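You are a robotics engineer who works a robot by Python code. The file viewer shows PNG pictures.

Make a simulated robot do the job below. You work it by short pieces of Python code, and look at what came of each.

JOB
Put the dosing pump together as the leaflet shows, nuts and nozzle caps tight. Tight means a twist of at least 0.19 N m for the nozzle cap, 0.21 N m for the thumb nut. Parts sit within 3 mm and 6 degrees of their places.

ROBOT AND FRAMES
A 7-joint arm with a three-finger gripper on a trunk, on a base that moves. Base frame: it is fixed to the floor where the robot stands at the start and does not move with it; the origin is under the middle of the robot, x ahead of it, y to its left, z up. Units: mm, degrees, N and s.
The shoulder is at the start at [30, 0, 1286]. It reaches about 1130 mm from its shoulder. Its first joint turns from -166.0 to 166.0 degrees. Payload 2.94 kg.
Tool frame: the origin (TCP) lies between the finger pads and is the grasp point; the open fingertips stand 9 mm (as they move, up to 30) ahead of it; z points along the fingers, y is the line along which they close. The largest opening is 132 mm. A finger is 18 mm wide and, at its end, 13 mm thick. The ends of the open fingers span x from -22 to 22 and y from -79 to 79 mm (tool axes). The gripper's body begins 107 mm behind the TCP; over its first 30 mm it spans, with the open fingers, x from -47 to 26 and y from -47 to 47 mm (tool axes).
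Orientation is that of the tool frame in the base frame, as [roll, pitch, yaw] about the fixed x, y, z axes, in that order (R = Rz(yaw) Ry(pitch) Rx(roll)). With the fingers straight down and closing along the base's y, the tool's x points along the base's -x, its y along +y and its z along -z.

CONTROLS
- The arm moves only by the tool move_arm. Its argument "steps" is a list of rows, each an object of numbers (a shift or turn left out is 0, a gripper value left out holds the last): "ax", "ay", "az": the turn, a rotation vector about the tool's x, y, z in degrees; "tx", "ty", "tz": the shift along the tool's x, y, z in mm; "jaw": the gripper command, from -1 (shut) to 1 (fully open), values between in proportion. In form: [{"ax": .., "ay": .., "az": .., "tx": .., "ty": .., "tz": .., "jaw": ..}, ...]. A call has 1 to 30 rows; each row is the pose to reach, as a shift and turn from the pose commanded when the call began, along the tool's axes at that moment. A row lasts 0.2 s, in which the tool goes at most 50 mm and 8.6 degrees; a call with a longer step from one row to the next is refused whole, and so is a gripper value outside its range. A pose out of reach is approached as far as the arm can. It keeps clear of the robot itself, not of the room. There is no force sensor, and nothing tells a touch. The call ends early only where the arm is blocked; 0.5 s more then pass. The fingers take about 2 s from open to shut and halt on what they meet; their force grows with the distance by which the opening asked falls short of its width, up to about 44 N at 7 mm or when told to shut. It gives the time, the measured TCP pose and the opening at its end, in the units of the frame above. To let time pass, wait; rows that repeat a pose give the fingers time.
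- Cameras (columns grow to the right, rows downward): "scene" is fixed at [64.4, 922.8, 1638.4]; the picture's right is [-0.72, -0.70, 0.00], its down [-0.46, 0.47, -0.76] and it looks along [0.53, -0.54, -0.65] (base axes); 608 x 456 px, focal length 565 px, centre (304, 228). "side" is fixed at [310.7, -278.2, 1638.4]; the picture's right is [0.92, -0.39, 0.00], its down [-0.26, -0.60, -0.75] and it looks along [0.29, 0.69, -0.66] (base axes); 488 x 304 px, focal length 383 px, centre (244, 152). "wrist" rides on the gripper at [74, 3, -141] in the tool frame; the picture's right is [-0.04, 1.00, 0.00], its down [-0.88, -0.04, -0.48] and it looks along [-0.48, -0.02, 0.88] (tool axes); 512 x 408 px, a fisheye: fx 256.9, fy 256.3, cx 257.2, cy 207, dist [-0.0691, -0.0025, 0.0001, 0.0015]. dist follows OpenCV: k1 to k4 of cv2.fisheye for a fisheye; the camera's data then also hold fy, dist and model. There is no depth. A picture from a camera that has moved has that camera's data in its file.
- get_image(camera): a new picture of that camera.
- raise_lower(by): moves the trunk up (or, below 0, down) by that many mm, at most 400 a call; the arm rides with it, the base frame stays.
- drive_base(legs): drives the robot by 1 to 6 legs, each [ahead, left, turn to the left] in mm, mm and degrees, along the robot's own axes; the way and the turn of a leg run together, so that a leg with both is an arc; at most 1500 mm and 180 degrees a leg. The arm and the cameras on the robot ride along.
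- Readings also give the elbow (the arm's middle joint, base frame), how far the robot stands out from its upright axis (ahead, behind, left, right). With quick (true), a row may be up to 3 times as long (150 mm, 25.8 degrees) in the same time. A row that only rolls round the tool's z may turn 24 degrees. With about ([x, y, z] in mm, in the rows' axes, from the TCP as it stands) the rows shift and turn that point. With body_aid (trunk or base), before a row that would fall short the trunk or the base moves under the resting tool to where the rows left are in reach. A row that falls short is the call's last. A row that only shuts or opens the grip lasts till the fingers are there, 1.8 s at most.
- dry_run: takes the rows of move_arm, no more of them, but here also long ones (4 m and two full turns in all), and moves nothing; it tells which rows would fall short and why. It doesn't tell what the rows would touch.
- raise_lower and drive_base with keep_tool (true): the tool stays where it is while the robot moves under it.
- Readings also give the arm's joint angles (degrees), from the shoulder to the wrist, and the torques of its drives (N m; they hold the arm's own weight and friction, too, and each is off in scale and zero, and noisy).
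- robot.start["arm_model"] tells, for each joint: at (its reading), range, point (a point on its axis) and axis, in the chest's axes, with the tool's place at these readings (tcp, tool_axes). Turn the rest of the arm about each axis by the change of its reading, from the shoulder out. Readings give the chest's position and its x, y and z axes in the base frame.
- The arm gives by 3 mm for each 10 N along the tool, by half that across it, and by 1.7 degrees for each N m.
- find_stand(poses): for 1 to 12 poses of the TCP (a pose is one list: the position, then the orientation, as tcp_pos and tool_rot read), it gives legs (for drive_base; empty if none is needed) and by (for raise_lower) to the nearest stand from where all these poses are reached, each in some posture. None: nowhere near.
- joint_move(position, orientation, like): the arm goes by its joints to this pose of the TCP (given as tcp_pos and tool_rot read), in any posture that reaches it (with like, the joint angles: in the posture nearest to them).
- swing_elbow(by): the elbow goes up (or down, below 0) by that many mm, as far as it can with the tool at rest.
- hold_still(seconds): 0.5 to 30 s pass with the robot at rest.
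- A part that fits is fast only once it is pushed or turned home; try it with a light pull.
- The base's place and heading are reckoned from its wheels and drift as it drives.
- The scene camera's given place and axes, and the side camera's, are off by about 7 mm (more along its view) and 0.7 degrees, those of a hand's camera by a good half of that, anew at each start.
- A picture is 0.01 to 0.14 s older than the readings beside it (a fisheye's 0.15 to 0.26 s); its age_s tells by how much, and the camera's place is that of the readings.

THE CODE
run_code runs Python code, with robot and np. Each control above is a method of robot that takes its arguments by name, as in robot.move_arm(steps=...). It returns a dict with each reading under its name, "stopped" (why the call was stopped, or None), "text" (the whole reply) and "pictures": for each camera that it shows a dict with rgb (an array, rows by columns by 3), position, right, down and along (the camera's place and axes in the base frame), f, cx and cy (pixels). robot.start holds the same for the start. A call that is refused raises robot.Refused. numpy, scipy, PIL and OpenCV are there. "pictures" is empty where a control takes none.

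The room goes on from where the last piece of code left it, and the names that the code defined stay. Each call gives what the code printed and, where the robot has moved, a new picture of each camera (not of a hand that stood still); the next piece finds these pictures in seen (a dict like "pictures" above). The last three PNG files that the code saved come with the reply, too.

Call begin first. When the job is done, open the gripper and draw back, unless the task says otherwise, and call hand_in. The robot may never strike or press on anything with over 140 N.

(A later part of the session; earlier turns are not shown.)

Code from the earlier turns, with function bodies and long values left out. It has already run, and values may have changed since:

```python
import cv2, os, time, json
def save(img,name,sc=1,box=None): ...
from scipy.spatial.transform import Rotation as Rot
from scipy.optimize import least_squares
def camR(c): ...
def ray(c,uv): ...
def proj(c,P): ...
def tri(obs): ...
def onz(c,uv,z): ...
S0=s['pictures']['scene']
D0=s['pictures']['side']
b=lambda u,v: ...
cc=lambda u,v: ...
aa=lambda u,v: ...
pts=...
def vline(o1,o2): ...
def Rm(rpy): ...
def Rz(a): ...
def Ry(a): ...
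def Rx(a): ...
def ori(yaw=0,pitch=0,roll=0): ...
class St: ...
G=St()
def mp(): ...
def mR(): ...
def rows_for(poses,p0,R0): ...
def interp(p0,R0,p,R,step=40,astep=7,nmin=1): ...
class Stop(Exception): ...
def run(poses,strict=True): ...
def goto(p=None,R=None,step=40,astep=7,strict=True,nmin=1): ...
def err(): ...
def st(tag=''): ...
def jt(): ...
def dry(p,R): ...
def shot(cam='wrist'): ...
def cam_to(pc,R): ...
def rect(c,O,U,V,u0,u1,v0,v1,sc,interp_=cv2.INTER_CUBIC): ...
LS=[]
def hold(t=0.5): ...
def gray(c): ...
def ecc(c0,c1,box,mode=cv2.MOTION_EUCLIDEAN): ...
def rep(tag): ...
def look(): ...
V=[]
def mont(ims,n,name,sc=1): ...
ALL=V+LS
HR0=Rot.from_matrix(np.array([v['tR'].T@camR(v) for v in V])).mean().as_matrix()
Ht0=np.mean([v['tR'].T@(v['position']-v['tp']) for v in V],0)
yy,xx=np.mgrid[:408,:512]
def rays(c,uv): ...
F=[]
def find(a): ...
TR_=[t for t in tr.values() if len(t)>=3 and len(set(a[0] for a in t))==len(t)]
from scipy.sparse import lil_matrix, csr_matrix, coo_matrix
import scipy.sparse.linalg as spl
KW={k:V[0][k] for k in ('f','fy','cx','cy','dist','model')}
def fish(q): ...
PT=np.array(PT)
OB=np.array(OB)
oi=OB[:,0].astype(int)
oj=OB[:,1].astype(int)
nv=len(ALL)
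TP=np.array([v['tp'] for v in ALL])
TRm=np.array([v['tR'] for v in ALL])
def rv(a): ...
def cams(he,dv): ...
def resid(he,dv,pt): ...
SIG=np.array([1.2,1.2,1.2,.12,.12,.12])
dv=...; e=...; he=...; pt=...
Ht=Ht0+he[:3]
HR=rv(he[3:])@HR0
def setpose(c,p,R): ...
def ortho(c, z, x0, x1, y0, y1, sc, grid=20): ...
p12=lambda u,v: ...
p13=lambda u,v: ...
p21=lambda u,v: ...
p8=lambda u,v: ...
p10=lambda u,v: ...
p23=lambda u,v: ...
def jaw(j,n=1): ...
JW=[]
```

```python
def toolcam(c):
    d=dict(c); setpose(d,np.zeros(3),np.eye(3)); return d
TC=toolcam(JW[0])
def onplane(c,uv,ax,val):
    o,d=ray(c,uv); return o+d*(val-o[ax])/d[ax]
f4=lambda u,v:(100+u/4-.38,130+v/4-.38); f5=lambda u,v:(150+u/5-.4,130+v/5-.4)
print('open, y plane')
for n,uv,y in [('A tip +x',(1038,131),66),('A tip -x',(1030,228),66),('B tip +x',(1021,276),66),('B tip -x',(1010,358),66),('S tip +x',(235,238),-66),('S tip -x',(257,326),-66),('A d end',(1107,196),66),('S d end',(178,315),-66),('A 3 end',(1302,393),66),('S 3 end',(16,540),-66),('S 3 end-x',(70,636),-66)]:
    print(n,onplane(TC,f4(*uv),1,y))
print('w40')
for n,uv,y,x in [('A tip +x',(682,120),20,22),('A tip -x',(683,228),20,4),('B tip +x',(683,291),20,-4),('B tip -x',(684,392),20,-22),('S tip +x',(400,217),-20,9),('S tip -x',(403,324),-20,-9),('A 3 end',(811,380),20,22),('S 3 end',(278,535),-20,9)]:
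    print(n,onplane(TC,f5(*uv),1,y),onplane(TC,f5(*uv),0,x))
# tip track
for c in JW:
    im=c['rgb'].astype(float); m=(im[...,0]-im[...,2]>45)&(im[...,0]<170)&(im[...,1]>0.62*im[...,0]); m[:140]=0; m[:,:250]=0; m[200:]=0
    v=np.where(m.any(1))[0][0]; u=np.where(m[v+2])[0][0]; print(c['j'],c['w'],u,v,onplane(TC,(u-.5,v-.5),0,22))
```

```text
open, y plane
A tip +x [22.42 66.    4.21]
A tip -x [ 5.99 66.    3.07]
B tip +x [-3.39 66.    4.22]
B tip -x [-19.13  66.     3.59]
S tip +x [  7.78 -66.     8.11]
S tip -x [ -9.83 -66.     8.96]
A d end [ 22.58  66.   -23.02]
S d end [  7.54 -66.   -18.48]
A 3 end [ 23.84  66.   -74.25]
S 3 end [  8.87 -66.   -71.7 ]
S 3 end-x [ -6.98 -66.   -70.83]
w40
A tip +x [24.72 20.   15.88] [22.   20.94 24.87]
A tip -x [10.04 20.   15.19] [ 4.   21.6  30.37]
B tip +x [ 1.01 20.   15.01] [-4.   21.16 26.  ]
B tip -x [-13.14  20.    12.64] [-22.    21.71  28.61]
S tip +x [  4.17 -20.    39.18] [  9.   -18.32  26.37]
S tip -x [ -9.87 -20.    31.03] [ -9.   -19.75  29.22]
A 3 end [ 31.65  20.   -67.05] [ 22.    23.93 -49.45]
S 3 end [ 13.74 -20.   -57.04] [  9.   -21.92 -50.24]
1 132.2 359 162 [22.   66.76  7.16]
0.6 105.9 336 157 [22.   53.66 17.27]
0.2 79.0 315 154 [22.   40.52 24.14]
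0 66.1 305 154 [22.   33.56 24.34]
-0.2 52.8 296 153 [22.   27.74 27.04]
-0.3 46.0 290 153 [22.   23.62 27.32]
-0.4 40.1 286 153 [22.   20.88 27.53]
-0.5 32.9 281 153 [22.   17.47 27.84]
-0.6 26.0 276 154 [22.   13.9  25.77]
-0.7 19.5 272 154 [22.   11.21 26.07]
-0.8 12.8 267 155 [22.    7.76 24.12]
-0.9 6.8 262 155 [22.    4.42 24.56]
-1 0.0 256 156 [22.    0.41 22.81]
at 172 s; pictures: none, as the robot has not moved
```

```python
src=r'''
from scipy.ndimage import map_coordinates, gaussian_filter1d
from scipy.sparse import diags
def tipz(w): return 30-(60.9-np.sqrt(60.9**2-(w/2-20)**2))
CH={'g':np.array([.33,.34,.33]),'b':np.array([-.8,0,.8]),'r':np.array([.8,-.4,-.4]),'gr':np.array([-.4,.8,-.4]),'o':np.array([.8,0,-.8]),'R':np.array([1.,0,0]),'B':np.array([0,0,1.]),'Gr':np.array([0,1.,0])}
PAR={}; TYP={}; OBJ={}
class Acc:
    def __init__(s,pre,used): s.pre=pre; s.used=used
    def __getattr__(s,k): s.used.add(s.pre+'.'+k); return PAR[s.pre+'.'+k]
def deftype(t,fn,**kw):
    TYP[t]=fn
    for k,v in kw.items(): PAR[t+'.'+k]=float(v)
def defobj(n,t,x,y,z,yaw=0,tx=0,ty=0):
    OBJ[n]=t
    for k,v in zip(('x','y','z','yaw','tx','ty'),(x,y,z,yaw,tx,ty)): PAR[n+':'+k]=float(v)
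def opos(n): return np.array([PAR[n+':x'],PAR[n+':y'],PAR[n+':z']])
def _R(a,ax):
    a=np.radians(a);c,s=np.cos(a),np.sin(a)
    return np.array([[1,0,0],[0,c,-s],[0,s,c]] if ax==0 else [[c,0,s],[0,1,0],[-s,0,c]] if ax==1 else [[c,-s,0],[s,c,0],[0,0,1]])
def orot(n): return _R(PAR[n+':tx'],0)@_R(PAR[n+':ty'],1)@_R(PAR[n+':yaw'],2)
def elems(n):
    used=set(); e=TYP[OBJ[n]](Acc(OBJ[n],used)); return e,used
def C(r,z,mode='all',ch='g',pol=0,c=(0,0),w=1): return dict(k='c',r=r,z=z,mode=mode,ch=ch,pol=pol,c=c,w=w)
def Sd(r,z0,z1,ch='g',pol=0,c=(0,0),w=1): return dict(k='s',r=r,z0=z0,z1=z1,ch=ch,pol=pol,c=c,w=w)
def Ln(a,b,out,mode='all',ch='g',pol=0,w=1): return dict(k='l',a=np.array(a,float),b=np.array(b,float),out=np.array(out,float),mode=mode,ch=ch,pol=pol,w=w)
def OC(r,z0,z1,c=(0,0)): return dict(k='oc',r=r,z0=z0,z1=z1,c=c)
def OBx(lo,hi): return dict(k='ob',lo=np.array(lo,float),hi=np.array(hi,float))
def geom(e,cl,t):
    "local points, tangents, outward for sample values t; cl = camera in local frame"
    if e['k']=='c':
        o=np.stack([np.cos(t),np.sin(t),0*t],1); P=o*e['r']+[e['c'][0],e['c'][1],e['z']]; T=np.stack([-o[:,1],o[:,0],0*t],1); return P,T,o
    if e['k']=='s':
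        d=cl[:2]-np.array(e['c']); D=np.hypot(*d); a=np.arctan2(d[1],d[0])+np.sign(t)*np.arccos(min(e['r']/D,1))
        o=np.stack([np.cos(a),np.sin(a),0*a],1); P=o*e['r']+[e['c'][0],e['c'][1],0]; P[:,2]=e['z0']+np.abs(t)*(e['z1']-e['z0']); return P,np.tile([0,0,1.],(len(t),1)),o
    d=e['b']-e['a']; return e['a']+t[:,None]*d,np.tile(d/np.linalg.norm(d),(len(t),1)),np.tile(e['out'],(len(t),1))
def tsamp(e,cl):
    if e['k']=='c': n=int(np.clip(e['r']*4,16,64)); t=np.arange(n)*2*np.pi/n
    elif e['k']=='s':
        if np.hypot(*(cl[:2]-np.array(e['c'])))<e['r']*1.3: return np.zeros(0)
        n=int(np.clip(abs(e['z1']-e['z0'])/2.5,2,24)); t=(np.arange(n)+.5)/n; return np.r_[t,-t]
    else: n=int(np.clip(np.linalg.norm(e['b']-e['a'])/4,4,70)); t=(np.arange(n)+.5)/n
    m=e['mode']
    if m!='all':
        P,T,o=geom(e,cl,t); v=cl-P; s=(v*o).sum(1)/np.linalg.norm(v,axis=1)
        t=t[s<-0.02] if m=='far' else t[s>0.02] if m=='near' else t[s>0.15] if m=='near2' else t[s<-0.15]
    return t
def occl(e,P,cl,mg):
    d=cl-P
    if e['k']=='oc':
        dz=np.where(np.abs(d[:,2])<1e-6,1e-6,d[:,2]); a=(e['z0']-P[:,2])/dz; b=(e['z1']+max(mg,0)-P[:,2])/dz; lo=np.maximum(np.minimum(a,b),0); hi=np.minimum(np.maximum(a,b),1)
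        q=P[:,:2]-np.array(e['c']); tt=np.clip(-(q*d[:,:2]).sum(1)/np.maximum((d[:,:2]**2).sum(1),1e-9),lo,hi)
        return (hi>lo)&(np.linalg.norm(q+tt[:,None]*d[:,:2],axis=1)<e['r']+mg)
    dd=np.where(np.abs(d)<1e-6,1e-6,d); a=(e['lo']-mg-P)/dd; b=(e['hi']+mg-P)/dd
    lo=np.maximum(np.minimum(a,b).max(1),0); hi=np.minimum(np.maximum(a,b).min(1),1); return hi>lo
def gmask(w,mg=2):
    m=np.where(np.hypot(xx-257,yy-207)<248,255,0).astype(np.uint8); m[:3]=0;m[-3:]=0;m[:,:3]=0;m[:,-3:]=0
    cv2.fillPoly(m,[np.array([(55,408),(76,343),(93,332),(148,333),(156,327),(365,323),(371,310),(392,301),(410,306),(416,322),(442,331),(462,390),(512,408)],np.int32)],0)
    tz=tipz(w); h=w/2; g=np.full_like(m,255)
    for sg,xs in ((-1,[(-9.5,10)]),(1,[(3.5,23),(-22.5,-3.5)])):
        for x0,x1 in xs:
            for prof in ([(h,tz),(h+13,tz),(h+14,tz-22),(h,tz-22)],[(h,tz-22),(h+18.5,tz-22),(h+19,tz-50),(h,tz-50)],[(h,tz-50),(h+20,tz-50),(h+21,tz-86),(h,tz-82)],[(h+2,tz-80),(h+20,tz-78),(42,-112),(19,-112)]):
                prof=np.array(prof); pp=np.concatenate([np.linspace(prof[i],prof[(i+1)%4],4) for i in range(4)])
                Q=np.array([(x,sg*y+0.9,z) for x in (x0,x1) for y,z in pp]); cv2.fillConvexPoly(g,cv2.convexHull(np.round(proj(TC,Q)).astype(np.int32)),0)
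    if mg>0: g=cv2.erode(g,np.ones((2*mg+1,2*mg+1),np.uint8))
    return np.minimum(m,g)
def chan(c,ch):
    d=c.setdefault('_ch',{})
    if ch not in d: d[ch]=(c['rgb'].astype(np.float32)@CH[ch]).astype(np.float32)
    return d[ch]
def cmask(c):
    if 'mask' not in c:
        c['mask']=gmask(c['w'],c.get('mg',2)) if c.get('model')=='fisheye' else np.full(c['rgb'].shape[:2],255,np.uint8)
    return c['mask']
def occluders(names):
    out=[]
    for n in names:
        es=[e for e in elems(n)[0] if e['k'] in('oc','ob')]
        if es: out.append((n,opos(n),orot(n),es))
    return out
def measure(c,names,W=2.0,occ=None,minG=2.5,search=True):
    "returns list of obs: (obj, element index, t, q, n, weight)"
    cp=np.array(c['position']); mk=cmask(c); H_,W_=mk.shape; obs=[]
    occ=occluders(names) if occ is None else occ
    for n in names:
        p,R=opos(n),orot(n); cl=R.T@(cp-p); L=[]
        for i,e in enumerate(elems(n)[0]):
            if e['k'] in('oc','ob'): continue
            t=tsamp(e,cl)
            if len(t)==0: continue
            P,T,o=geom(e,cl,t); L.append((i,e,t,P@R.T+p,T@R.T,o@R.T))
        if not L: continue
        PA=np.concatenate([l[3] for l in L]); UV=proj(c,PA); ok=(UV[:,0]>4)&(UV[:,0]<W_-5)&(UV[:,1]>4)&(UV[:,1]<H_-5)&((PA-cp)@c['along']>10)
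        if not ok.any(): continue
        ok[ok]=mk[np.round(UV[ok,1]).astype(int),np.round(UV[ok,0]).astype(int)]>0
        if not ok.any(): continue
        for m,po,Ro,es in occ:
            Pl=(PA-po)@Ro; c2=Ro.T@(cp-po)
            if m==n: Pl=Pl+(c2-Pl)/np.linalg.norm(c2-Pl,axis=1,keepdims=True)*0.6
            for e in es: ok&=~occl(e,Pl,c2,-0.35 if m==n else 1.8)
        k=0
        for i,e,t,P,T,o in L:
            s=ok[k:k+len(t)]; uv=UV[k:k+len(t)][s]; k+=len(t)
            if not s.any(): continue
            t,P,T,o=t[s],P[s],T[s],o[s]
            tv=proj(c,P+T*.1)-uv; tl=np.linalg.norm(tv,axis=1); nv_=np.stack([-tv[:,1],tv[:,0]],1)/np.maximum(tl,1e-9)[:,None]
            nv_*=np.where(((proj(c,P+o*.1)-uv)*nv_).sum(1)<0,-1,1)[:,None]
            if not search: obs.append((n,i,t,uv,nv_,np.ones(len(t)))); continue
            ss=np.arange(-W-1.5,W+1.51,.25); g=chan(c,e['ch']); pr=0
            for dt in (-.6,0,.6):
                Q=uv[:,None]+ss[None,:,None]*nv_[:,None]+dt*np.stack([-nv_[:,1],nv_[:,0]],1)[:,None]
                pr=pr+cv2.remap(g,Q[...,0].astype(np.float32),Q[...,1].astype(np.float32),cv2.INTER_CUBIC,borderMode=cv2.BORDER_REPLICATE)/3
            gd=-gaussian_filter1d(pr,1.6,axis=1,order=1)*4
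            gd=np.abs(gd) if e['pol']==0 else gd*e['pol']
            pk=np.zeros_like(gd); pk[:,1:-1]=np.where((gd[:,1:-1]>=gd[:,2:])&(gd[:,1:-1]>gd[:,:-2]),gd[:,1:-1],0)
            sc=pk*np.exp(-.5*(ss/W)**2)*(np.abs(ss)<=W); j=np.clip(sc.argmax(1),1,len(ss)-2); a=np.arange(len(j)); gm=gd[a,j]
            den=gd[a,j-1]-2*gm+gd[a,j+1]; off=ss[j]+.25*np.clip(.5*(gd[a,j-1]-gd[a,j+1])/np.where(np.abs(den)<1e-6,-1e-6,den),-1,1)
            good=(sc.max(1)>0)&(gm>minG)
            if good.any(): obs.append((n,i,t[good],(uv+off[:,None]*nv_)[good],nv_[good],(e['w']*np.minimum(gm/12,1)*np.minimum(1,np.sqrt(tl*10*(2*np.pi*e['r']/np.clip(e['r']*4,16,64) if e['k']=='c' else 3)/2)))[good]))
    return obs
def wpts(n,items):
    p,R=opos(n),orot(n); es=elems(n)[0]
    return np.concatenate([geom(es[i],R.T@(cp-p),t)[0] for cp,i,t in items])@R.T+p
def jproj(c,P):
    u=proj(c,P); return u,np.stack([(proj(c,P+d*.01)-u)/.01 for d in np.eye(3)],2)
SIGP=np.array([.7,.7,.7,.07,.07,.07])
def fit(views,names,free=(),pose=False,Ws=(3,2,1.5,1.5),prior={},occ_names=None,vnames=None,hand=False,verbose=False,ret=False,dsig=None):
    "free: list of PAR keys. pose: also refine the views' poses (prior: readings). views may carry 'pts'=(P,uv)"
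    global Ht,HR
    free=list(free); idx={k:i for i,k in enumerate(free)}; x0=np.array([PAR[k] for k in free]); nf=len(free); N=nf+(6*len(views) if pose else 0)
    for W in Ws:
        occ=occluders(occ_names if occ_names is not None else names)
        OBS=[measure(c,names if vnames is None else vnames[k],W,occ) for k,c in enumerate(views)]
        for inner in range(2):
            A=np.zeros((N,N)); b=np.zeros(N); stats={}
            def add(J,cols,r,w,sg):
                w=w*w/(1+(r/sg)**2)**1.5/0.45**2
                Jw=J*w[:,None]; A[np.ix_(cols,cols)]+=Jw.T@J; b[cols]+=Jw.T@r
            def jpose(c,P,nJ):
                if c.get('model')=='fisheye': ctr=c['P']
                else: ctr=np.array(c['position'])
                return np.hstack([-nJ,-np.cross(P-ctr,nJ)*np.pi/180])
            for n in names:
                it=[(k,o) for k,ob in enumerate(OBS) for o in ob if o[0]==n]
                if not it: continue
                items=[(np.array(views[k]['position']),o[1],o[2]) for k,o in it]; P=wpts(n,items)
                ks=[k for k in free if k.startswith(n+':') or k in elems(n)[1]]; dP=[]
                for k in ks:
                    PAR[k]+=.01; dP.append((wpts(n,items)-P)/.01); PAR[k]-=.01
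                vi=np.concatenate([np.full(len(o[2]),k) for k,o in it]); q=np.concatenate([o[3] for k,o in it]); nn=np.concatenate([o[4] for k,o in it]); w=np.concatenate([o[5] for k,o in it]); ei=np.concatenate([np.full(len(o[2]),o[1]) for k,o in it]); rr=np.zeros(len(w))
                for k in np.unique(vi):
                    s=vi==k; u,Jp=jproj(views[k],P[s]); nJ=np.einsum('ni,nij->nj',nn[s],Jp); r=((u-q[s])*nn[s]).sum(1); rr[s]=r
                    J=np.stack([(nJ*d[s]).sum(1) for d in dP],1) if dP else np.zeros((s.sum(),0)); cols=[idx[k_] for k_ in ks]
                    if pose: J=np.hstack([J,jpose(views[k],P[s],nJ)]); cols=cols+list(range(nf+6*k,nf+6*k+6))
                    if cols: add(J,cols,r,w[s],max(.4,W/3.5))
                stats[n]=(rr,ei,vi)
            if pose:
                for k,c in enumerate(views):
                    cols=list(range(nf+6*k,nf+6*k+6))
                    if c.get('pts') is not None and len(c['pts'][0]):
                        P,q=c['pts']; u,Jp=jproj(c,P)
                        for ax in (0,1): add(jpose(c,P,Jp[:,ax]),cols,(u-q)[:,ax],np.full(len(P),1.0),max(.4,W/3.5))
                    if c.get('model')=='fisheye': d=np.r_[c['P']-c['tp'],Rot.from_matrix(c['R']@c['tR'].T).as_rotvec(degrees=True)]; sg=SIGP if dsig is None else dsig
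                    else: d=np.zeros(6); sg=np.array([10,10,10,1,1,1.])
                    A[cols,cols]+=1/sg**2; b[cols]+=d/sg**2
            for k in free:
                i=idx[k]; mu,sg=prior.get(k,(x0[i],3.0)); A[i,i]+=1/sg**2; b[i]+=(PAR[k]-mu)/sg**2
            if N==0: break
            dx=-np.linalg.solve(A,b)
            for k in free: PAR[k]+=dx[idx[k]]
            if pose:
                for k,c in enumerate(views):
                    d=dx[nf+6*k:nf+6*k+6]
                    if c.get('model')=='fisheye': setpose(c,c['P']+d[:3],rv(d[3:])@c['R'])
                    else:
                        c['position']=c['position']+d[:3]
                        for a in('right','down','along'): c[a]=rv(d[3:])@c[a]
    sd=np.sqrt(np.diag(np.linalg.inv(A))) if N else np.zeros(0)
    if verbose:
        for n,(rr,ei,vi) in stats.items():
            print('%-7s'%n,' '.join('%s=%.2f(%.2f)'%(k.split(':')[1],PAR[k],sd[idx[k]]) for k in free if k.startswith(n+':')),'n',len(rr),'mad %.2f'%np.median(np.abs(rr)),(' '.join('[%d:%d %+.2f %.2f]'%(i,(ei==i).sum(),np.median(rr[ei==i]),np.median(np.abs(rr[ei==i]))) for i in np.unique(ei)) if verbose>1 else ''))
        sh=[k for k in free if ':' not in k]
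        if sh: print(' '.join('%s=%.2f(%.2f)'%(k,PAR[k],sd[idx[k]]) for k in sh))
    return sd,stats
def overlay(c,names,box=None,sc=4,occ_names=None,meas=False,extra=[],gain=1.0):
    box=box or (0,0,c['rgb'].shape[1],c['rgb'].shape[0]); im=cv2.resize(c['rgb'][box[1]:box[3],box[0]:box[2]],None,fx=sc,fy=sc,interpolation=cv2.INTER_CUBIC)
    if gain!=1: im=(255*(im/255.)**(1/gain)).astype(np.uint8)
    def dr(pts,col):
        for u,v in pts: cv2.circle(im,(int(round(((u-box[0]+.5)*sc-.5)*16)),int(round(((v-box[1]+.5)*sc-.5)*16))),18,col,-1,cv2.LINE_AA,4)
    occ=occluders(occ_names if occ_names is not None else names)
    for o in measure(c,names,occ=occ,search=False): dr(o[3],(255,0,255))
    if meas:
        for o in measure(c,names,occ=occ): dr(o[3],(0,255,0))
    for pts,col in extra: dr(pts,col)
    return im
def xyz(*ns): return [n+':'+k for n in ns for k in 'xyz']
def xy(*ns): return [n+':'+k for n in ns for k in 'xy']
def shp(*ts): return [k for k in PAR if ':' not in k and k.split('.')[0] in ts]
'''
open('edgefit.py','w').write(src); exec(src)
ims=[]
for c in (JW[0],JW[2],JW[6],JW[10]):
    im=c['rgb'].copy(); m=gmask(c['w']); im[cv2.Canny(m,50,100)>0]=(255,0,255); ims.append(im[120:360,40:490])
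mont(ims,2,'a.png',2)
```

```text
at 172 s; pictures: a.png
```

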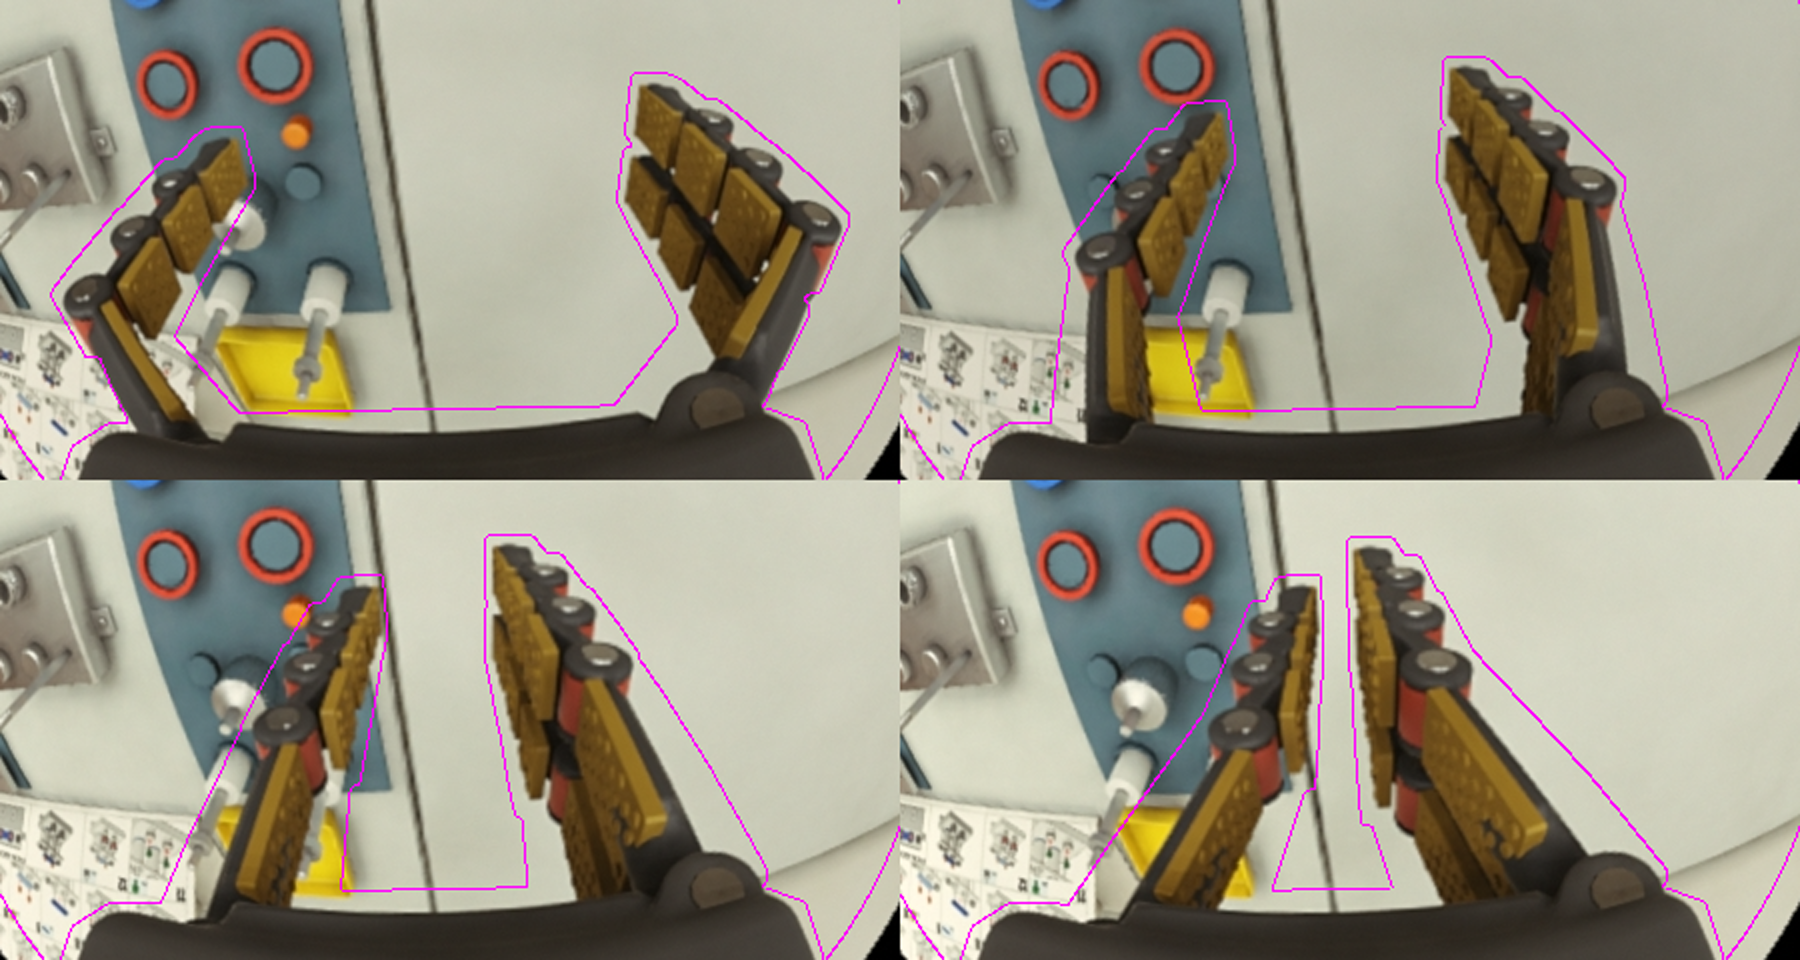

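```python
YW=2.7
def boxsil(a,b,h,ch,pol,top=False,w=1):
    E=[]
    for p,q,o in [((-a,-b),(a,-b),(0,-1,0)),((-a,b),(a,b),(0,1,0)),((-a,-b),(-a,b),(-1,0,0)),((a,-b),(a,b),(1,0,0))]:
        p=np.array(p,float);q=np.array(q,float);d=(q-p)/np.linalg.norm(q-p)*3;p=p+d;q=q-d
        E.append(Ln((*p,0),(*q,0),o,'all' if top else 'far',ch,pol,w))
        if not top: E.append(Ln((*p,-h),(*q,-h),o,'near',ch,pol,w))
    return E
deftype('mL',lambda s:boxsil(s.a,s.b,s.h,'g',-1),a=173.7,b=88,h=3); defobj('matL','mL',663.5,677.5,882.5,YW)
deftype('mR',lambda s:boxsil(s.a,s.b,s.h,'g',-1),a=183,b=112.5,h=3); defobj('matR','mR',699.5,170,882.5,YW)
deftype('blue',lambda s:[C(s.ro,0,'far','b',1),C(s.ri,0,'near','b',-1),C(s.ro,0,'near2','B',1,w=.3),C(s.ro,-s.h,'near2','b',1,w=.5),C(s.ri,0,'far','B',-1,w=.5)],ro=22.7,ri=16,h=5)
deftype('red',lambda s:[C(s.ro,0,'far','r',1),C(s.ri,0,'near','r',-1),C(s.ro,0,'near2','R',1,w=.3),C(s.ro,-s.h,'near2','r',1,w=.5),C(s.ri,0,'far','R',-1,w=.5)],ro=26,ri=19.5,h=5)
defobj('blue1','blue',532.3,628.6,895);defobj('blue2','blue',528,714.8,895);defobj('red1','red',612.7,632.8,895);defobj('red2','red',608.7,718.4,895)
deftype('disc',lambda s:[C(s.r,0,'near2','g',1),OC(s.r,-s.h,0)],r=13.5,h=7)
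defobj('disc1','disc',701.9,637.2,890.5);defobj('disc2','disc',698.3,722.6,890.5)
deftype('orange',lambda s:[C(s.r,0,'far','o',1),Sd(s.r,-s.h+2,-2,'o',1),C(s.r,-s.h,'near2','o',1,w=.5),C(s.r,0,'near2','Gr',1,w=.5),OC(s.r,-s.h,0)],r=9.3,h=17)
defobj('orL','orange',657.8,726,901);defobj('orR','orange',651.2,164.5,901)
deftype('green',lambda s:[C(s.r,0,'far','gr',1),Sd(s.r,-s.h+1,-1,'gr',1),C(s.r,-s.h,'near','gr',1),OC(s.r,-s.h,0),OC(8,-30,-s.h-2)],r=8.5,h=10)
defobj('gr1','green',609.5,141.7,913);defobj('gr2','green',612.1,87.5,913)
deftype('seat',lambda s:[C(s.r,0,'far','g',1),C(s.ri,0,'all','g',-1),C(s.r,0,'near2','g',1,w=.3),OC(s.r,-8,0),OC(11,-24,-8)],r=14.7,ri=4.5)
defobj('seat1','seat',566.7,122.3,907);defobj('seat2','seat',715.5,214.2,907)
deftype('nut',lambda s:[C(s.r,0,'far','b',-1),C(s.ri,0,'all','g',-1),Sd(s.r,-s.h+1,-1,'b',-1),C(s.r,-s.h,'near2','b',-1,w=.5),OC(s.r,-s.h,0)],r=14,ri=4.5,h=13)
defobj('nut1','nut',570,175.2,896);defobj('nut2','nut',657.3,101.7,896)
deftype('yoke',lambda s:boxsil(s.a,s.b,s.h,'b',1)+[C(s.ri,0,'all','B',-1,c=(0,k*s.d)) for k in(-1,1)]+[OBx((-s.a,-s.b,-s.h),(s.a,s.b,0))],a=12.3,b=47.5,h=6,ri=4.7,d=32)
defobj('yoke','yoke',763,174,903.5,YW)
deftype('plate',lambda s:boxsil(s.a,s.b,s.h,'g',1,top=True)+[C(s.ri,0,'near','g',-1,c=(0,k*s.d)) for k in(-1,1)]+[C(s.rs,0,'all','g',-1,c=(0,k*s.e)) for k in(-1,1)]+[OBx((-s.a,-s.b,-s.h),(s.a,s.b,0))],a=28,b=95,h=8,ri=19,d=32,rs=4.5,e=78)
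defobj('plate','plate',841,177.3,905.5,YW)
deftype('barrel',lambda s:[C(s.rn,0,'far','g',1),C(s.ri,0,'near','g',-1),C(s.r,-s.hn,'near','g',1,w=.5),Sd(s.r,-s.h+20,-s.hn-3,'b',-1),OC(s.r,-s.h,-s.hn),OC(s.rn,-s.hn,0)],rn=19.5,ri=16.5,r=22,hn=12,h=85)
defobj('bar1','barrel',565,224,970);defobj('bar2','barrel',642.5,218,970)
deftype('piston',lambda s:[C(s.r,-s.zh,'far','g',1),Sd(s.r,-s.h+12,-s.zh-2,'b',-1),Sd(s.rr,-s.zh+3,-s.zc-10,'g',0,w=.5),C(s.rc,-s.zc,'far','g',0,w=.5),Sd(s.rt,-s.zc+3,-3,'g',0,w=.5),C(s.rt,0,'far','g',0,w=.5),OC(s.r,-s.h,-s.zh),OC(s.rr,-s.zh,-s.zc),OC(s.rc,-s.zc-7,-s.zc),OC(s.rt,-s.zc,0)],r=15,zh=82,h=127,rr=5.3,zc=20,rc=9,rt=3.3)
defobj('pis1','piston',792.3,641.4,1010);defobj('pis2','piston',788.3,727,1010)
deftype('noz',lambda s:[C(s.r,-s.zs,'far','g',1),C(s.r,-s.zs,'near','g',1,w=.3),C(s.rt,0,'all','g',0,w=.5),OC(s.r,-s.h,-s.zs),OC(s.rt,-s.zs,0)],r=21.5,zs=28,h=64,rt=4.5)
defobj('nozL','noz',715.9,677,947.4);defobj('nozR','noz',706,126,947.4)
def basef(s):
    E=[Ln((-s.xn,-s.b+4,0),(-s.xn,s.b-4,0),(-1,0,0),'far','g',0,.5),Ln((s.xf,-s.b+4,0),(s.xf,s.b-4,0),(1,0,0),'far','g',0,.5)]
    E+=[Ln((-s.xn+4,k*s.b,0),(s.xf-4,k*s.b,0),(0,k,0),'far','g',0,.5) for k in(-1,1)]
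    E+=[C(s.rs,s.hs,'all','g',1,c=(0,k*s.d)) for k in(-1,1)]
    E+=[C(s.rp,s.hp,'all','g',-1,c=(-s.xp,k*s.dp)) for k in(-1,1)]
    E+=[Sd(s.rr,8,s.hr-28,'g',-1,c=(0,k*s.e)) for k in(-1,1)]
    E+=[C(s.rr,s.hr,'far','g',0,c=(0,k*s.e),w=.5) for k in(-1,1)]
    E+=[OBx((-s.xn,-s.b,-26),(s.xf,s.b,0))]+[OC(s.rr,0,s.hr,(0,k*s.e)) for k in(-1,1)]+[OC(s.rs,0,s.hs,(0,k*s.d)) for k in(-1,1)]+[OC(15,0,s.hp,(-s.xp,k*s.dp)) for k in(-1,1)]
    return E
deftype('base',basef,xn=98,xf=29,b=96,rs=13.8,hs=12,d=32,rp=10.7,hp=22,xp=72,dp=36,rr=3.6,hr=115,e=78)
defobj('base','base',673.7,435.4,908,YW)
NAMES=list(OBJ)
save(overlay(V[13],NAMES,(110,0,410,335)),'a.png');save(overlay(V[21],NAMES,(100,20,410,335)),'b.png');save(overlay(V[0],NAMES,(100,30,420,230)),'c.png')
```

```text
at 172 s; pictures: a.png, b.png, c.png
```

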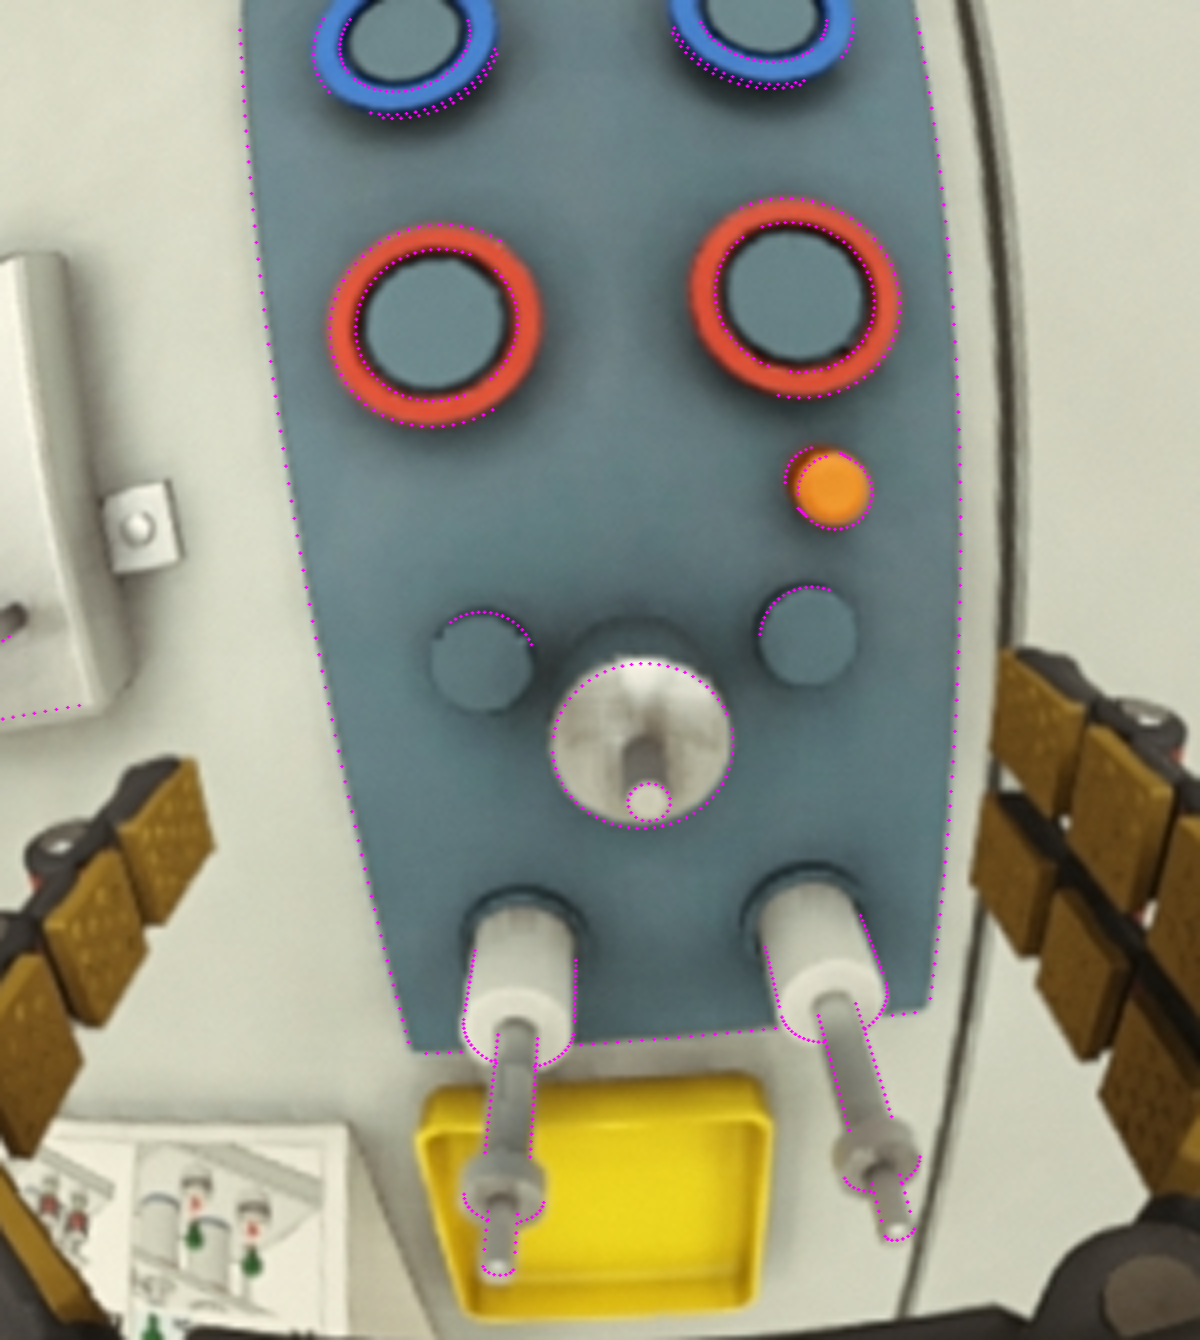

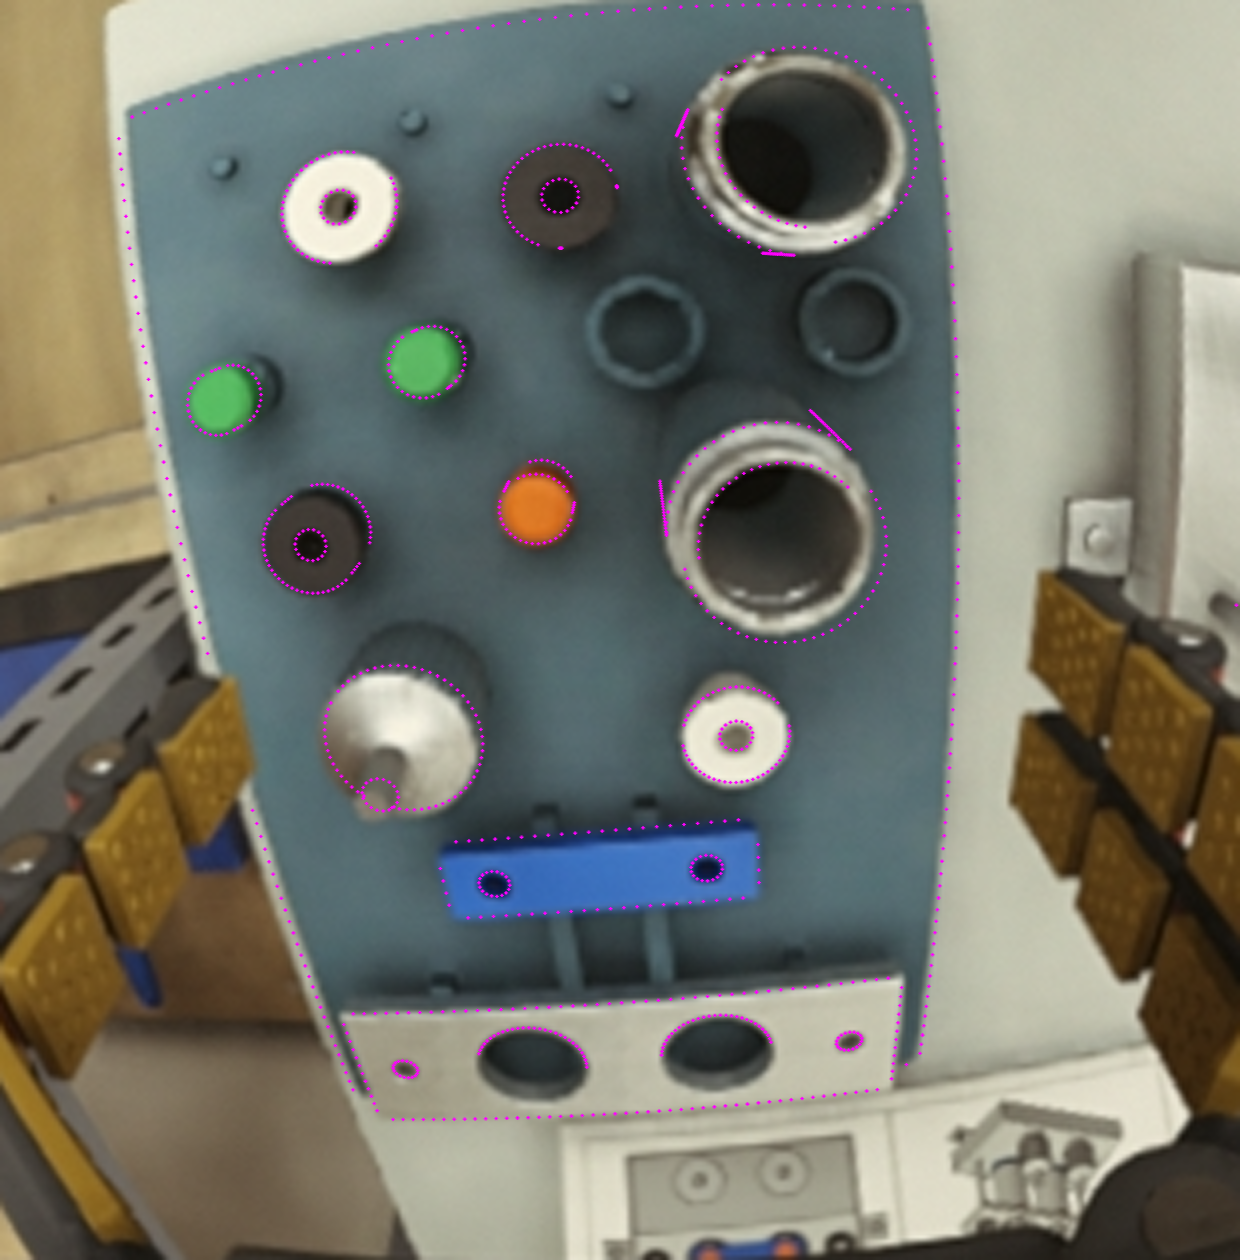

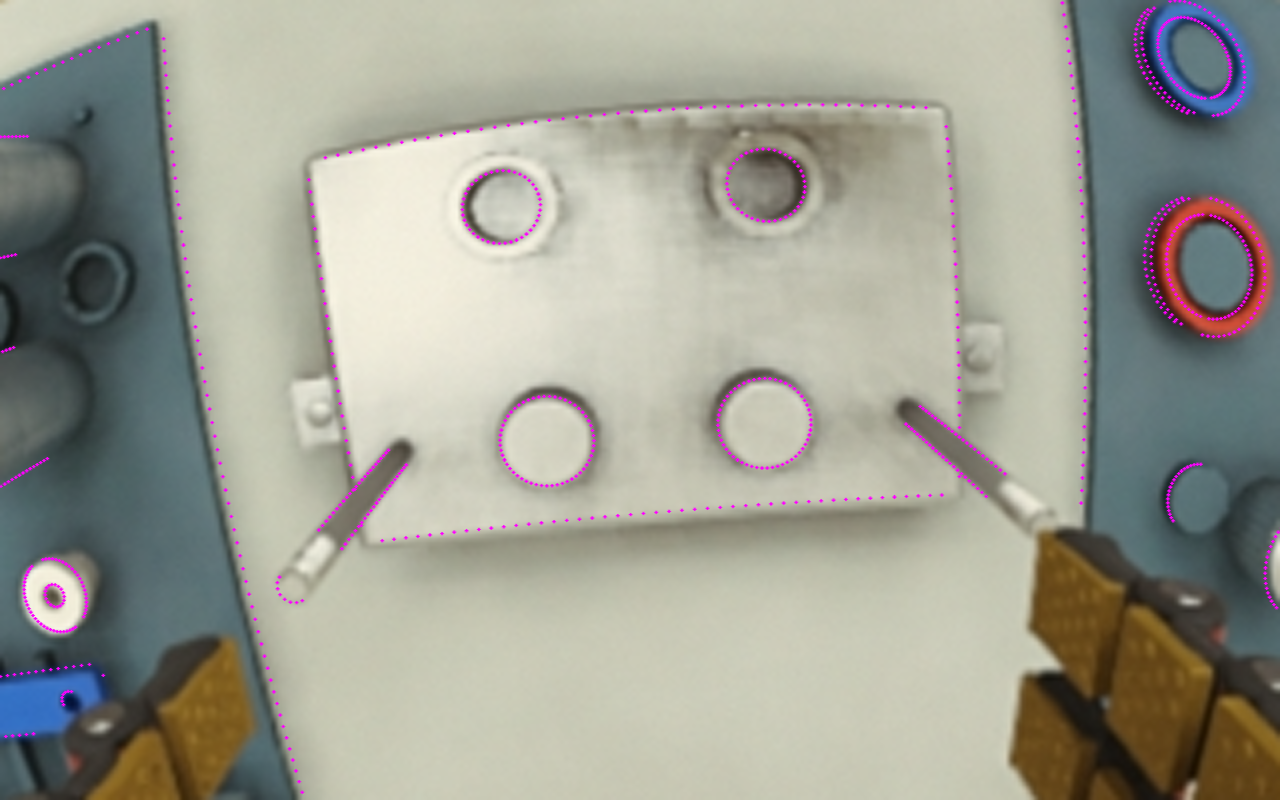

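```python
t0=time.time()
PAR['bar1:z']=PAR['bar2:z']=967; PAR['barrel.hn']=9; PAR['barrel.rn']=19; PAR['bar2:y']=217; PAR['bar2:x']=642; PAR['bar1:y']=223.3;PAR['mR.b']=111; PAR['matR:y']=170.5; PAR['blue1:x']=PAR['blue1:x']-.8;PAR['blue2:x']-=.8
FREE=xyz(*NAMES)+[n+':yaw' for n in('matL','matR','yoke','plate','base')]+[k for k in PAR if ':' not in k]
for k in ('base.hs','disc.h','barrel.h','piston.h','noz.h'): FREE.remove(k)
VV=V+LS[3:]
sd,stt=fit(VV,NAMES,FREE,Ws=(3.5,2.5,2,1.5),verbose=0); print(time.time()-t0)
def retri():
    global pt
    for j in range(len(pt)):
        s_=np.where(oj==j)[0]; P_=pt[j].copy()
        for it in range(2):
            A=np.eye(3)*1e-6;b_=np.zeros(3)
            for k in s_:
                u,Jp=jproj(ALL[oi[k]],P_[None]); r_=u[0]-OB[k,2:]; w_=1/(1+(r_@r_)/.25)**1.5; A+=w_*Jp[0].T@Jp[0]; b_+=w_*Jp[0].T@r_
            P_-=np.linalg.solve(A,b_)
        pt[j]=P_
    e=np.array([np.linalg.norm(proj(ALL[oi[k]],pt[oj[k]])-OB[k,2:]) for k in range(len(oi))])
    good=np.array([(e[oj==j]<.6).sum()>=3 for j in range(len(pt))])
    for i,v in enumerate(ALL):
        s_=(oi==i)&good[oj]&(e<1); v['pts']=(pt[oj[s_]],OB[s_,2:])
    return e,good
for rep_ in range(3):
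    e,good=retri(); print(np.median(e),good.sum())
    sd,stt=fit(ALL,NAMES,FREE,pose=True,Ws=(1.5,),verbose=2*(rep_==2))
print(time.time()-t0)
```

```text
19.86387872695923
0.19787845848689817 814
0.2062235973462376 812
0.20799104433549226 812
matL    x=662.96(0.05) y=677.73(0.06) z=883.93(0.13) yaw=2.60(0.01) n 2886 mad 0.09 [0:340 +0.00 0.09] [1:789 -0.01 0.08] [2:804 +0.00 0.10] [4:448 +0.02 0.09] [6:505 +0.02 0.12]
matR    x=696.19(0.05) y=170.84(0.05) z=883.77(0.16) yaw=2.56(0.01) n 2820 mad 0.09 [0:690 +0.05 0.15] [2:383 -0.02 0.13] [3:1053 -0.00 0.07] [4:464 +0.02 0.08] [6:230 -0.03 0.10]
blue1   x=532.37(0.07) y=629.32(0.07) z=900.72(0.14) n 1624 mad 0.10 [0:408 +0.01 0.08] [1:337 +0.01 0.08] [2:249 -0.12 0.18] [3:249 +0.05 0.10] [4:381 -0.07 0.11]
blue2   x=528.48(0.08) y=714.14(0.10) z=900.90(0.17) n 1435 mad 0.13 [0:354 -0.00 0.12] [1:299 +0.05 0.10] [2:229 -0.22 0.25] [3:228 -0.08 0.12] [4:325 +0.04 0.13]
red1    x=612.20(0.05) y=632.94(0.06) z=900.66(0.12) n 2012 mad 0.11 [0:489 +0.01 0.06] [1:436 +0.03 0.10] [2:305 -0.24 0.26] [3:308 -0.00 0.11] [4:474 -0.07 0.16]
red2    x=608.29(0.06) y=717.86(0.09) z=900.59(0.14) n 1733 mad 0.11 [0:406 +0.01 0.07] [1:384 +0.07 0.10] [2:271 -0.25 0.27] [3:272 -0.01 0.10] [4:400 -0.05 0.12]
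disc1   x=701.95(0.13) y=636.92(0.13) z=891.76(0.35) n 285 mad 0.13 [0:285 +0.03 0.13]
disc2   x=697.81(0.27) y=722.06(0.21) z=891.87(0.41) n 171 mad 0.18 [0:171 +0.06 0.18]
orL     x=656.59(0.08) y=725.54(0.11) z=901.51(0.21) n 712 mad 0.12 [0:254 +0.02 0.08] [1:104 +0.10 0.14] [2:172 +0.13 0.21] [3:182 +0.03 0.10]
orR     x=651.19(0.09) y=164.63(0.10) z=902.08(0.29) n 279 mad 0.13 [0:119 +0.02 0.08] [1:56 -0.03 0.17] [2:43 +0.26 0.41] [3:61 +0.07 0.15]
gr1     x=609.37(0.08) y=141.23(0.11) z=913.52(0.24) n 435 mad 0.17 [0:207 +0.03 0.11] [1:52 +0.03 0.14] [2:176 +0.25 0.34]
gr2     x=611.74(0.09) y=88.20(0.16) z=913.31(0.28) n 385 mad 0.21 [0:171 +0.01 0.11] [1:42 +0.18 0.20] [2:172 +0.27 0.52]
seat1   x=567.08(0.09) y=123.02(0.13) z=908.95(0.22) n 634 mad 0.11 [0:268 -0.03 0.10] [1:160 +0.12 0.16] [2:206 -0.09 0.12]
seat2   x=715.91(0.06) y=213.86(0.06) z=908.59(0.12) n 1155 mad 0.13 [0:514 -0.05 0.12] [1:299 +0.04 0.18] [2:342 -0.04 0.13]
nut1    x=570.50(0.11) y=175.03(0.14) z=901.27(0.33) n 349 mad 0.19 [0:161 +0.01 0.17] [1:91 -0.05 0.16] [2:39 -0.16 0.21] [3:58 +0.27 0.47]
nut2    x=656.33(0.09) y=103.48(0.15) z=901.09(0.24) n 988 mad 0.22 [0:379 +0.06 0.15] [1:252 +0.26 0.27] [2:85 -0.02 0.17] [3:272 +0.03 0.29]
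yoke    x=763.29(0.04) y=174.12(0.06) z=903.89(0.11) yaw=2.59(0.06) n 1571 mad 0.13 [0:70 -0.03 0.06] [2:20 -0.06 0.11] [3:53 +0.10 0.23] [4:55 +0.05 0.07] [5:332 +0.00 0.15] [6:372 -0.04 0.10] [8:331 +0.10 0.16] [9:338 +0.03 0.12]
plate   x=841.00(0.05) y=177.56(0.05) z=905.74(0.07) yaw=2.56(0.02) n 4035 mad 0.16 [0:225 -0.13 0.15] [1:225 +0.03 0.12] [2:946 -0.09 0.17] [3:657 +0.06 0.19] [4:647 +0.05 0.13] [5:616 +0.08 0.15] [6:363 +0.09 0.19] [7:356 +0.02 0.15]
bar1    x=564.99(0.06) y=223.71(0.08) z=967.14(0.14) n 1117 mad 0.18 [0:306 -0.05 0.16] [1:264 +0.02 0.12] [2:278 -0.03 0.27] [3:269 -0.03 0.24]
bar2    x=642.48(0.05) y=216.93(0.06) z=967.15(0.11) n 1694 mad 0.16 [0:493 -0.02 0.14] [1:433 +0.01 0.13] [2:377 +0.02 0.19] [3:391 -0.02 0.27]
pis1    x=791.97(0.06) y=641.08(0.07) z=1012.39(0.28) n 1565 mad 0.17 [0:341 +0.03 0.13] [1:391 -0.07 0.14] [2:465 -0.06 0.19] [3:181 +0.09 0.24] [4:105 -0.06 0.23] [5:82 +0.10 0.21]
pis2    x=788.25(0.09) y=726.17(0.10) z=1011.59(0.31) n 1314 mad 0.17 [0:280 +0.10 0.21] [1:318 -0.08 0.21] [2:378 +0.08 0.14] [3:136 -0.03 0.13] [4:108 +0.02 0.15] [5:94 -0.09 0.26]
nozL    x=713.07(0.07) y=676.57(0.07) z=951.79(0.21) n 1142 mad 0.12 [0:488 +0.01 0.10] [1:431 -0.03 0.14] [2:223 +0.01 0.12]
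nozR    x=706.16(0.07) y=124.90(0.10) z=952.40(0.23) n 1047 mad 0.15 [0:317 +0.01 0.13] [1:481 +0.03 0.14] [2:249 +0.04 0.19]
base    x=673.27(0.03) y=435.64(0.03) z=911.10(0.09) yaw=2.63(0.01) n 6866 mad 0.23 [0:431 +0.02 0.30] [1:631 +0.01 0.27] [2:433 +0.04 0.21] [3:365 +0.04 0.23] [4:998 -0.01 0.25] [5:905 -0.03 0.31] [6:694 +0.02 0.28] [7:665 +0.12 0.28] [8:752 +0.03 0.15] [9:758 -0.01 0.13] [10:127 +0.17 0.57] [11:107 +0.20 0.41]
mL.a=172.65(0.07) mL.b=87.56(0.05) mL.h=2.82(0.17) mR.a=182.77(0.07) mR.b=110.34(0.07) mR.h=2.38(0.21) blue.ro=21.95(0.04) blue.ri=15.52(0.04) blue.h=2.35(0.24) red.ro=24.99(0.03) red.ri=18.76(0.03) red.h=3.43(0.20) disc.r=12.77(0.16) orange.r=8.91(0.04) orange.h=14.14(0.41) green.r=8.74(0.06) green.h=3.42(0.39) seat.r=14.23(0.04) seat.ri=4.40(0.05) nut.r=13.68(0.08) nut.ri=4.74(0.06) nut.h=9.60(0.86) yoke.a=12.18(0.04) yoke.b=47.14(0.07) yoke.h=4.09(0.19) yoke.ri=4.64(0.04) yoke.d=32.04(0.05) plate.a=28.15(0.02) plate.b=95.33(0.05) plate.h=8.00(3.00) plate.ri=18.88(0.03) plate.d=32.04(0.04) plate.rs=4.32(0.04) plate.e=78.12(0.07) barrel.rn=18.40(0.04) barrel.ri=15.89(0.04) barrel.r=21.41(0.06) barrel.hn=12.64(0.21) piston.r=15.27(0.04) piston.zh=81.90(0.30) piston.rr=5.85(0.06) piston.zc=20.24(0.44) piston.rc=9.88(0.21) piston.rt=3.91(0.10) noz.r=21.17(0.04) noz.zs=29.29(0.20) noz.rt=4.02(0.08) base.xn=97.11(0.08) base.xf=29.25(0.07) base.b=94.47(0.07) base.rs=12.94(0.02) base.d=31.99(0.03) base.rp=10.84(0.03) base.hp=20.09(0.11) base.xp=71.86(0.05) base.dp=35.84(0.04) base.rr=3.79(0.02) base.hr=111.87(0.22) base.e=77.90(0.04)
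37.96110248565674
at 172 s; pictures: none, as the robot has not moved
```

```python
def fixcam(c0,pairs):
    c=dict(c0); c.pop('_ch',None)
    def mk(x):
        d=dict(c); d['position']=c0['position']+x[:3]
        for a in('right','down','along'): d[a]=rv(x[3:])@c0[a]
        return d
    P_=np.array([p for p,u in pairs]);U=np.array([u for p,u in pairs])
    r_=least_squares(lambda x:np.r_[(proj(mk(x),P_)-U).ravel(),x[:3]/10,x[3:]],np.zeros(6),loss='soft_l1'); print(r_.x,np.abs(r_.fun[:-6]).mean()); return mk(r_.x)
def bpt(x,y,z): return opos('base')+orot('base')@np.array([x,y,z],float)
kn={'rodL':bpt(0,78,112),'rodR':bpt(0,-78,112),'spigL':bpt(0,32,12),'spigR':bpt(0,-32,12),'portL':bpt(-72,36,20),'portR':bpt(-72,-36,20),'blue1':opos('blue1'),'blue2':opos('blue2'),'red1':opos('red1'),'red2':opos('red2'),'pist1':opos('pis1'),'pist2':opos('pis2'),'cyl1':opos('bar1'),'cyl2':opos('bar2'),'capR':opos('nozR')}
SC=fixcam(S0,[(kn[k],pts[k][0]) for k in kn]); DC=fixcam(D0,[(kn[k],pts[k][1]) for k in kn])
fit([SC,DC],NAMES,[],pose=True,Ws=(2,1.5,1.2),verbose=1)
print(SC['position']-S0['position'],DC['position']-D0['position'])
def fshot(cam):
    c=shot(cam); ref=SC if cam=='scene' else DC
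    for k in('position','right','down','along'): c[k]=ref[k].copy()
    return c
jaw(1); 
V2=[]
goto([560,680,1040],ori(0,20)); goto([590,675,960],ori(0,35)); V2.append(look()); st(); jt()
save(V2[0]['rgb'],'a.png',5,(130,100,390,335))
save(overlay(SC,NAMES,(40,220,270,440),6),'b.png')
save(overlay(SC,NAMES,(190,135,440,320),6),'c.png')
```

```text
[ 0.12  2.57 -0.11  0.28  0.12 -0.39] 0.3100808443669815
[-3.46 -7.69  4.97  0.4  -0.13  0.26] 0.15878213631513063
matL     n 402 mad 0.09 
matR     n 310 mad 0.09 
blue1    n 293 mad 0.21 
blue2    n 293 mad 0.24 
red1     n 301 mad 0.17 
red2     n 294 mad 0.16 
disc1    n 44 mad 0.23 
disc2    n 37 mad 0.17 
orL      n 109 mad 0.13 
orR      n 82 mad 0.13 
gr1      n 61 mad 0.16 
gr2      n 66 mad 0.16 
seat1    n 136 mad 0.11 
seat2    n 137 mad 0.11 
nut1     n 107 mad 0.21 
nut2     n 147 mad 0.19 
yoke     n 175 mad 0.09 
plate    n 366 mad 0.12 
bar1     n 231 mad 0.22 
bar2     n 236 mad 0.18 
pis1     n 226 mad 0.13 
pis2     n 210 mad 0.11 
nozL     n 136 mad 0.13 
nozR     n 138 mad 0.19 
base     n 691 mad 0.22 
[ 0.1  -1.66  0.96] [-3.59 -4.95  7.67]
 cmd [590. 675. 960.] meas [586.9 671.1 963.2] e [-3.1 -3.9  3.2] a [-0.08  0.1  -0.06] w 132.0
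q [-46.4, -16.6, 86.1, 84.0, -88.6, 24.5, 129.4] tau [1.34, -22.17, -22.19, -10.14, -0.24, 0.52, -0.22] trunk [-347.0, 193.0]
at 178 s; pictures: scene, wrist, side, a.png, b.png, c.png
```

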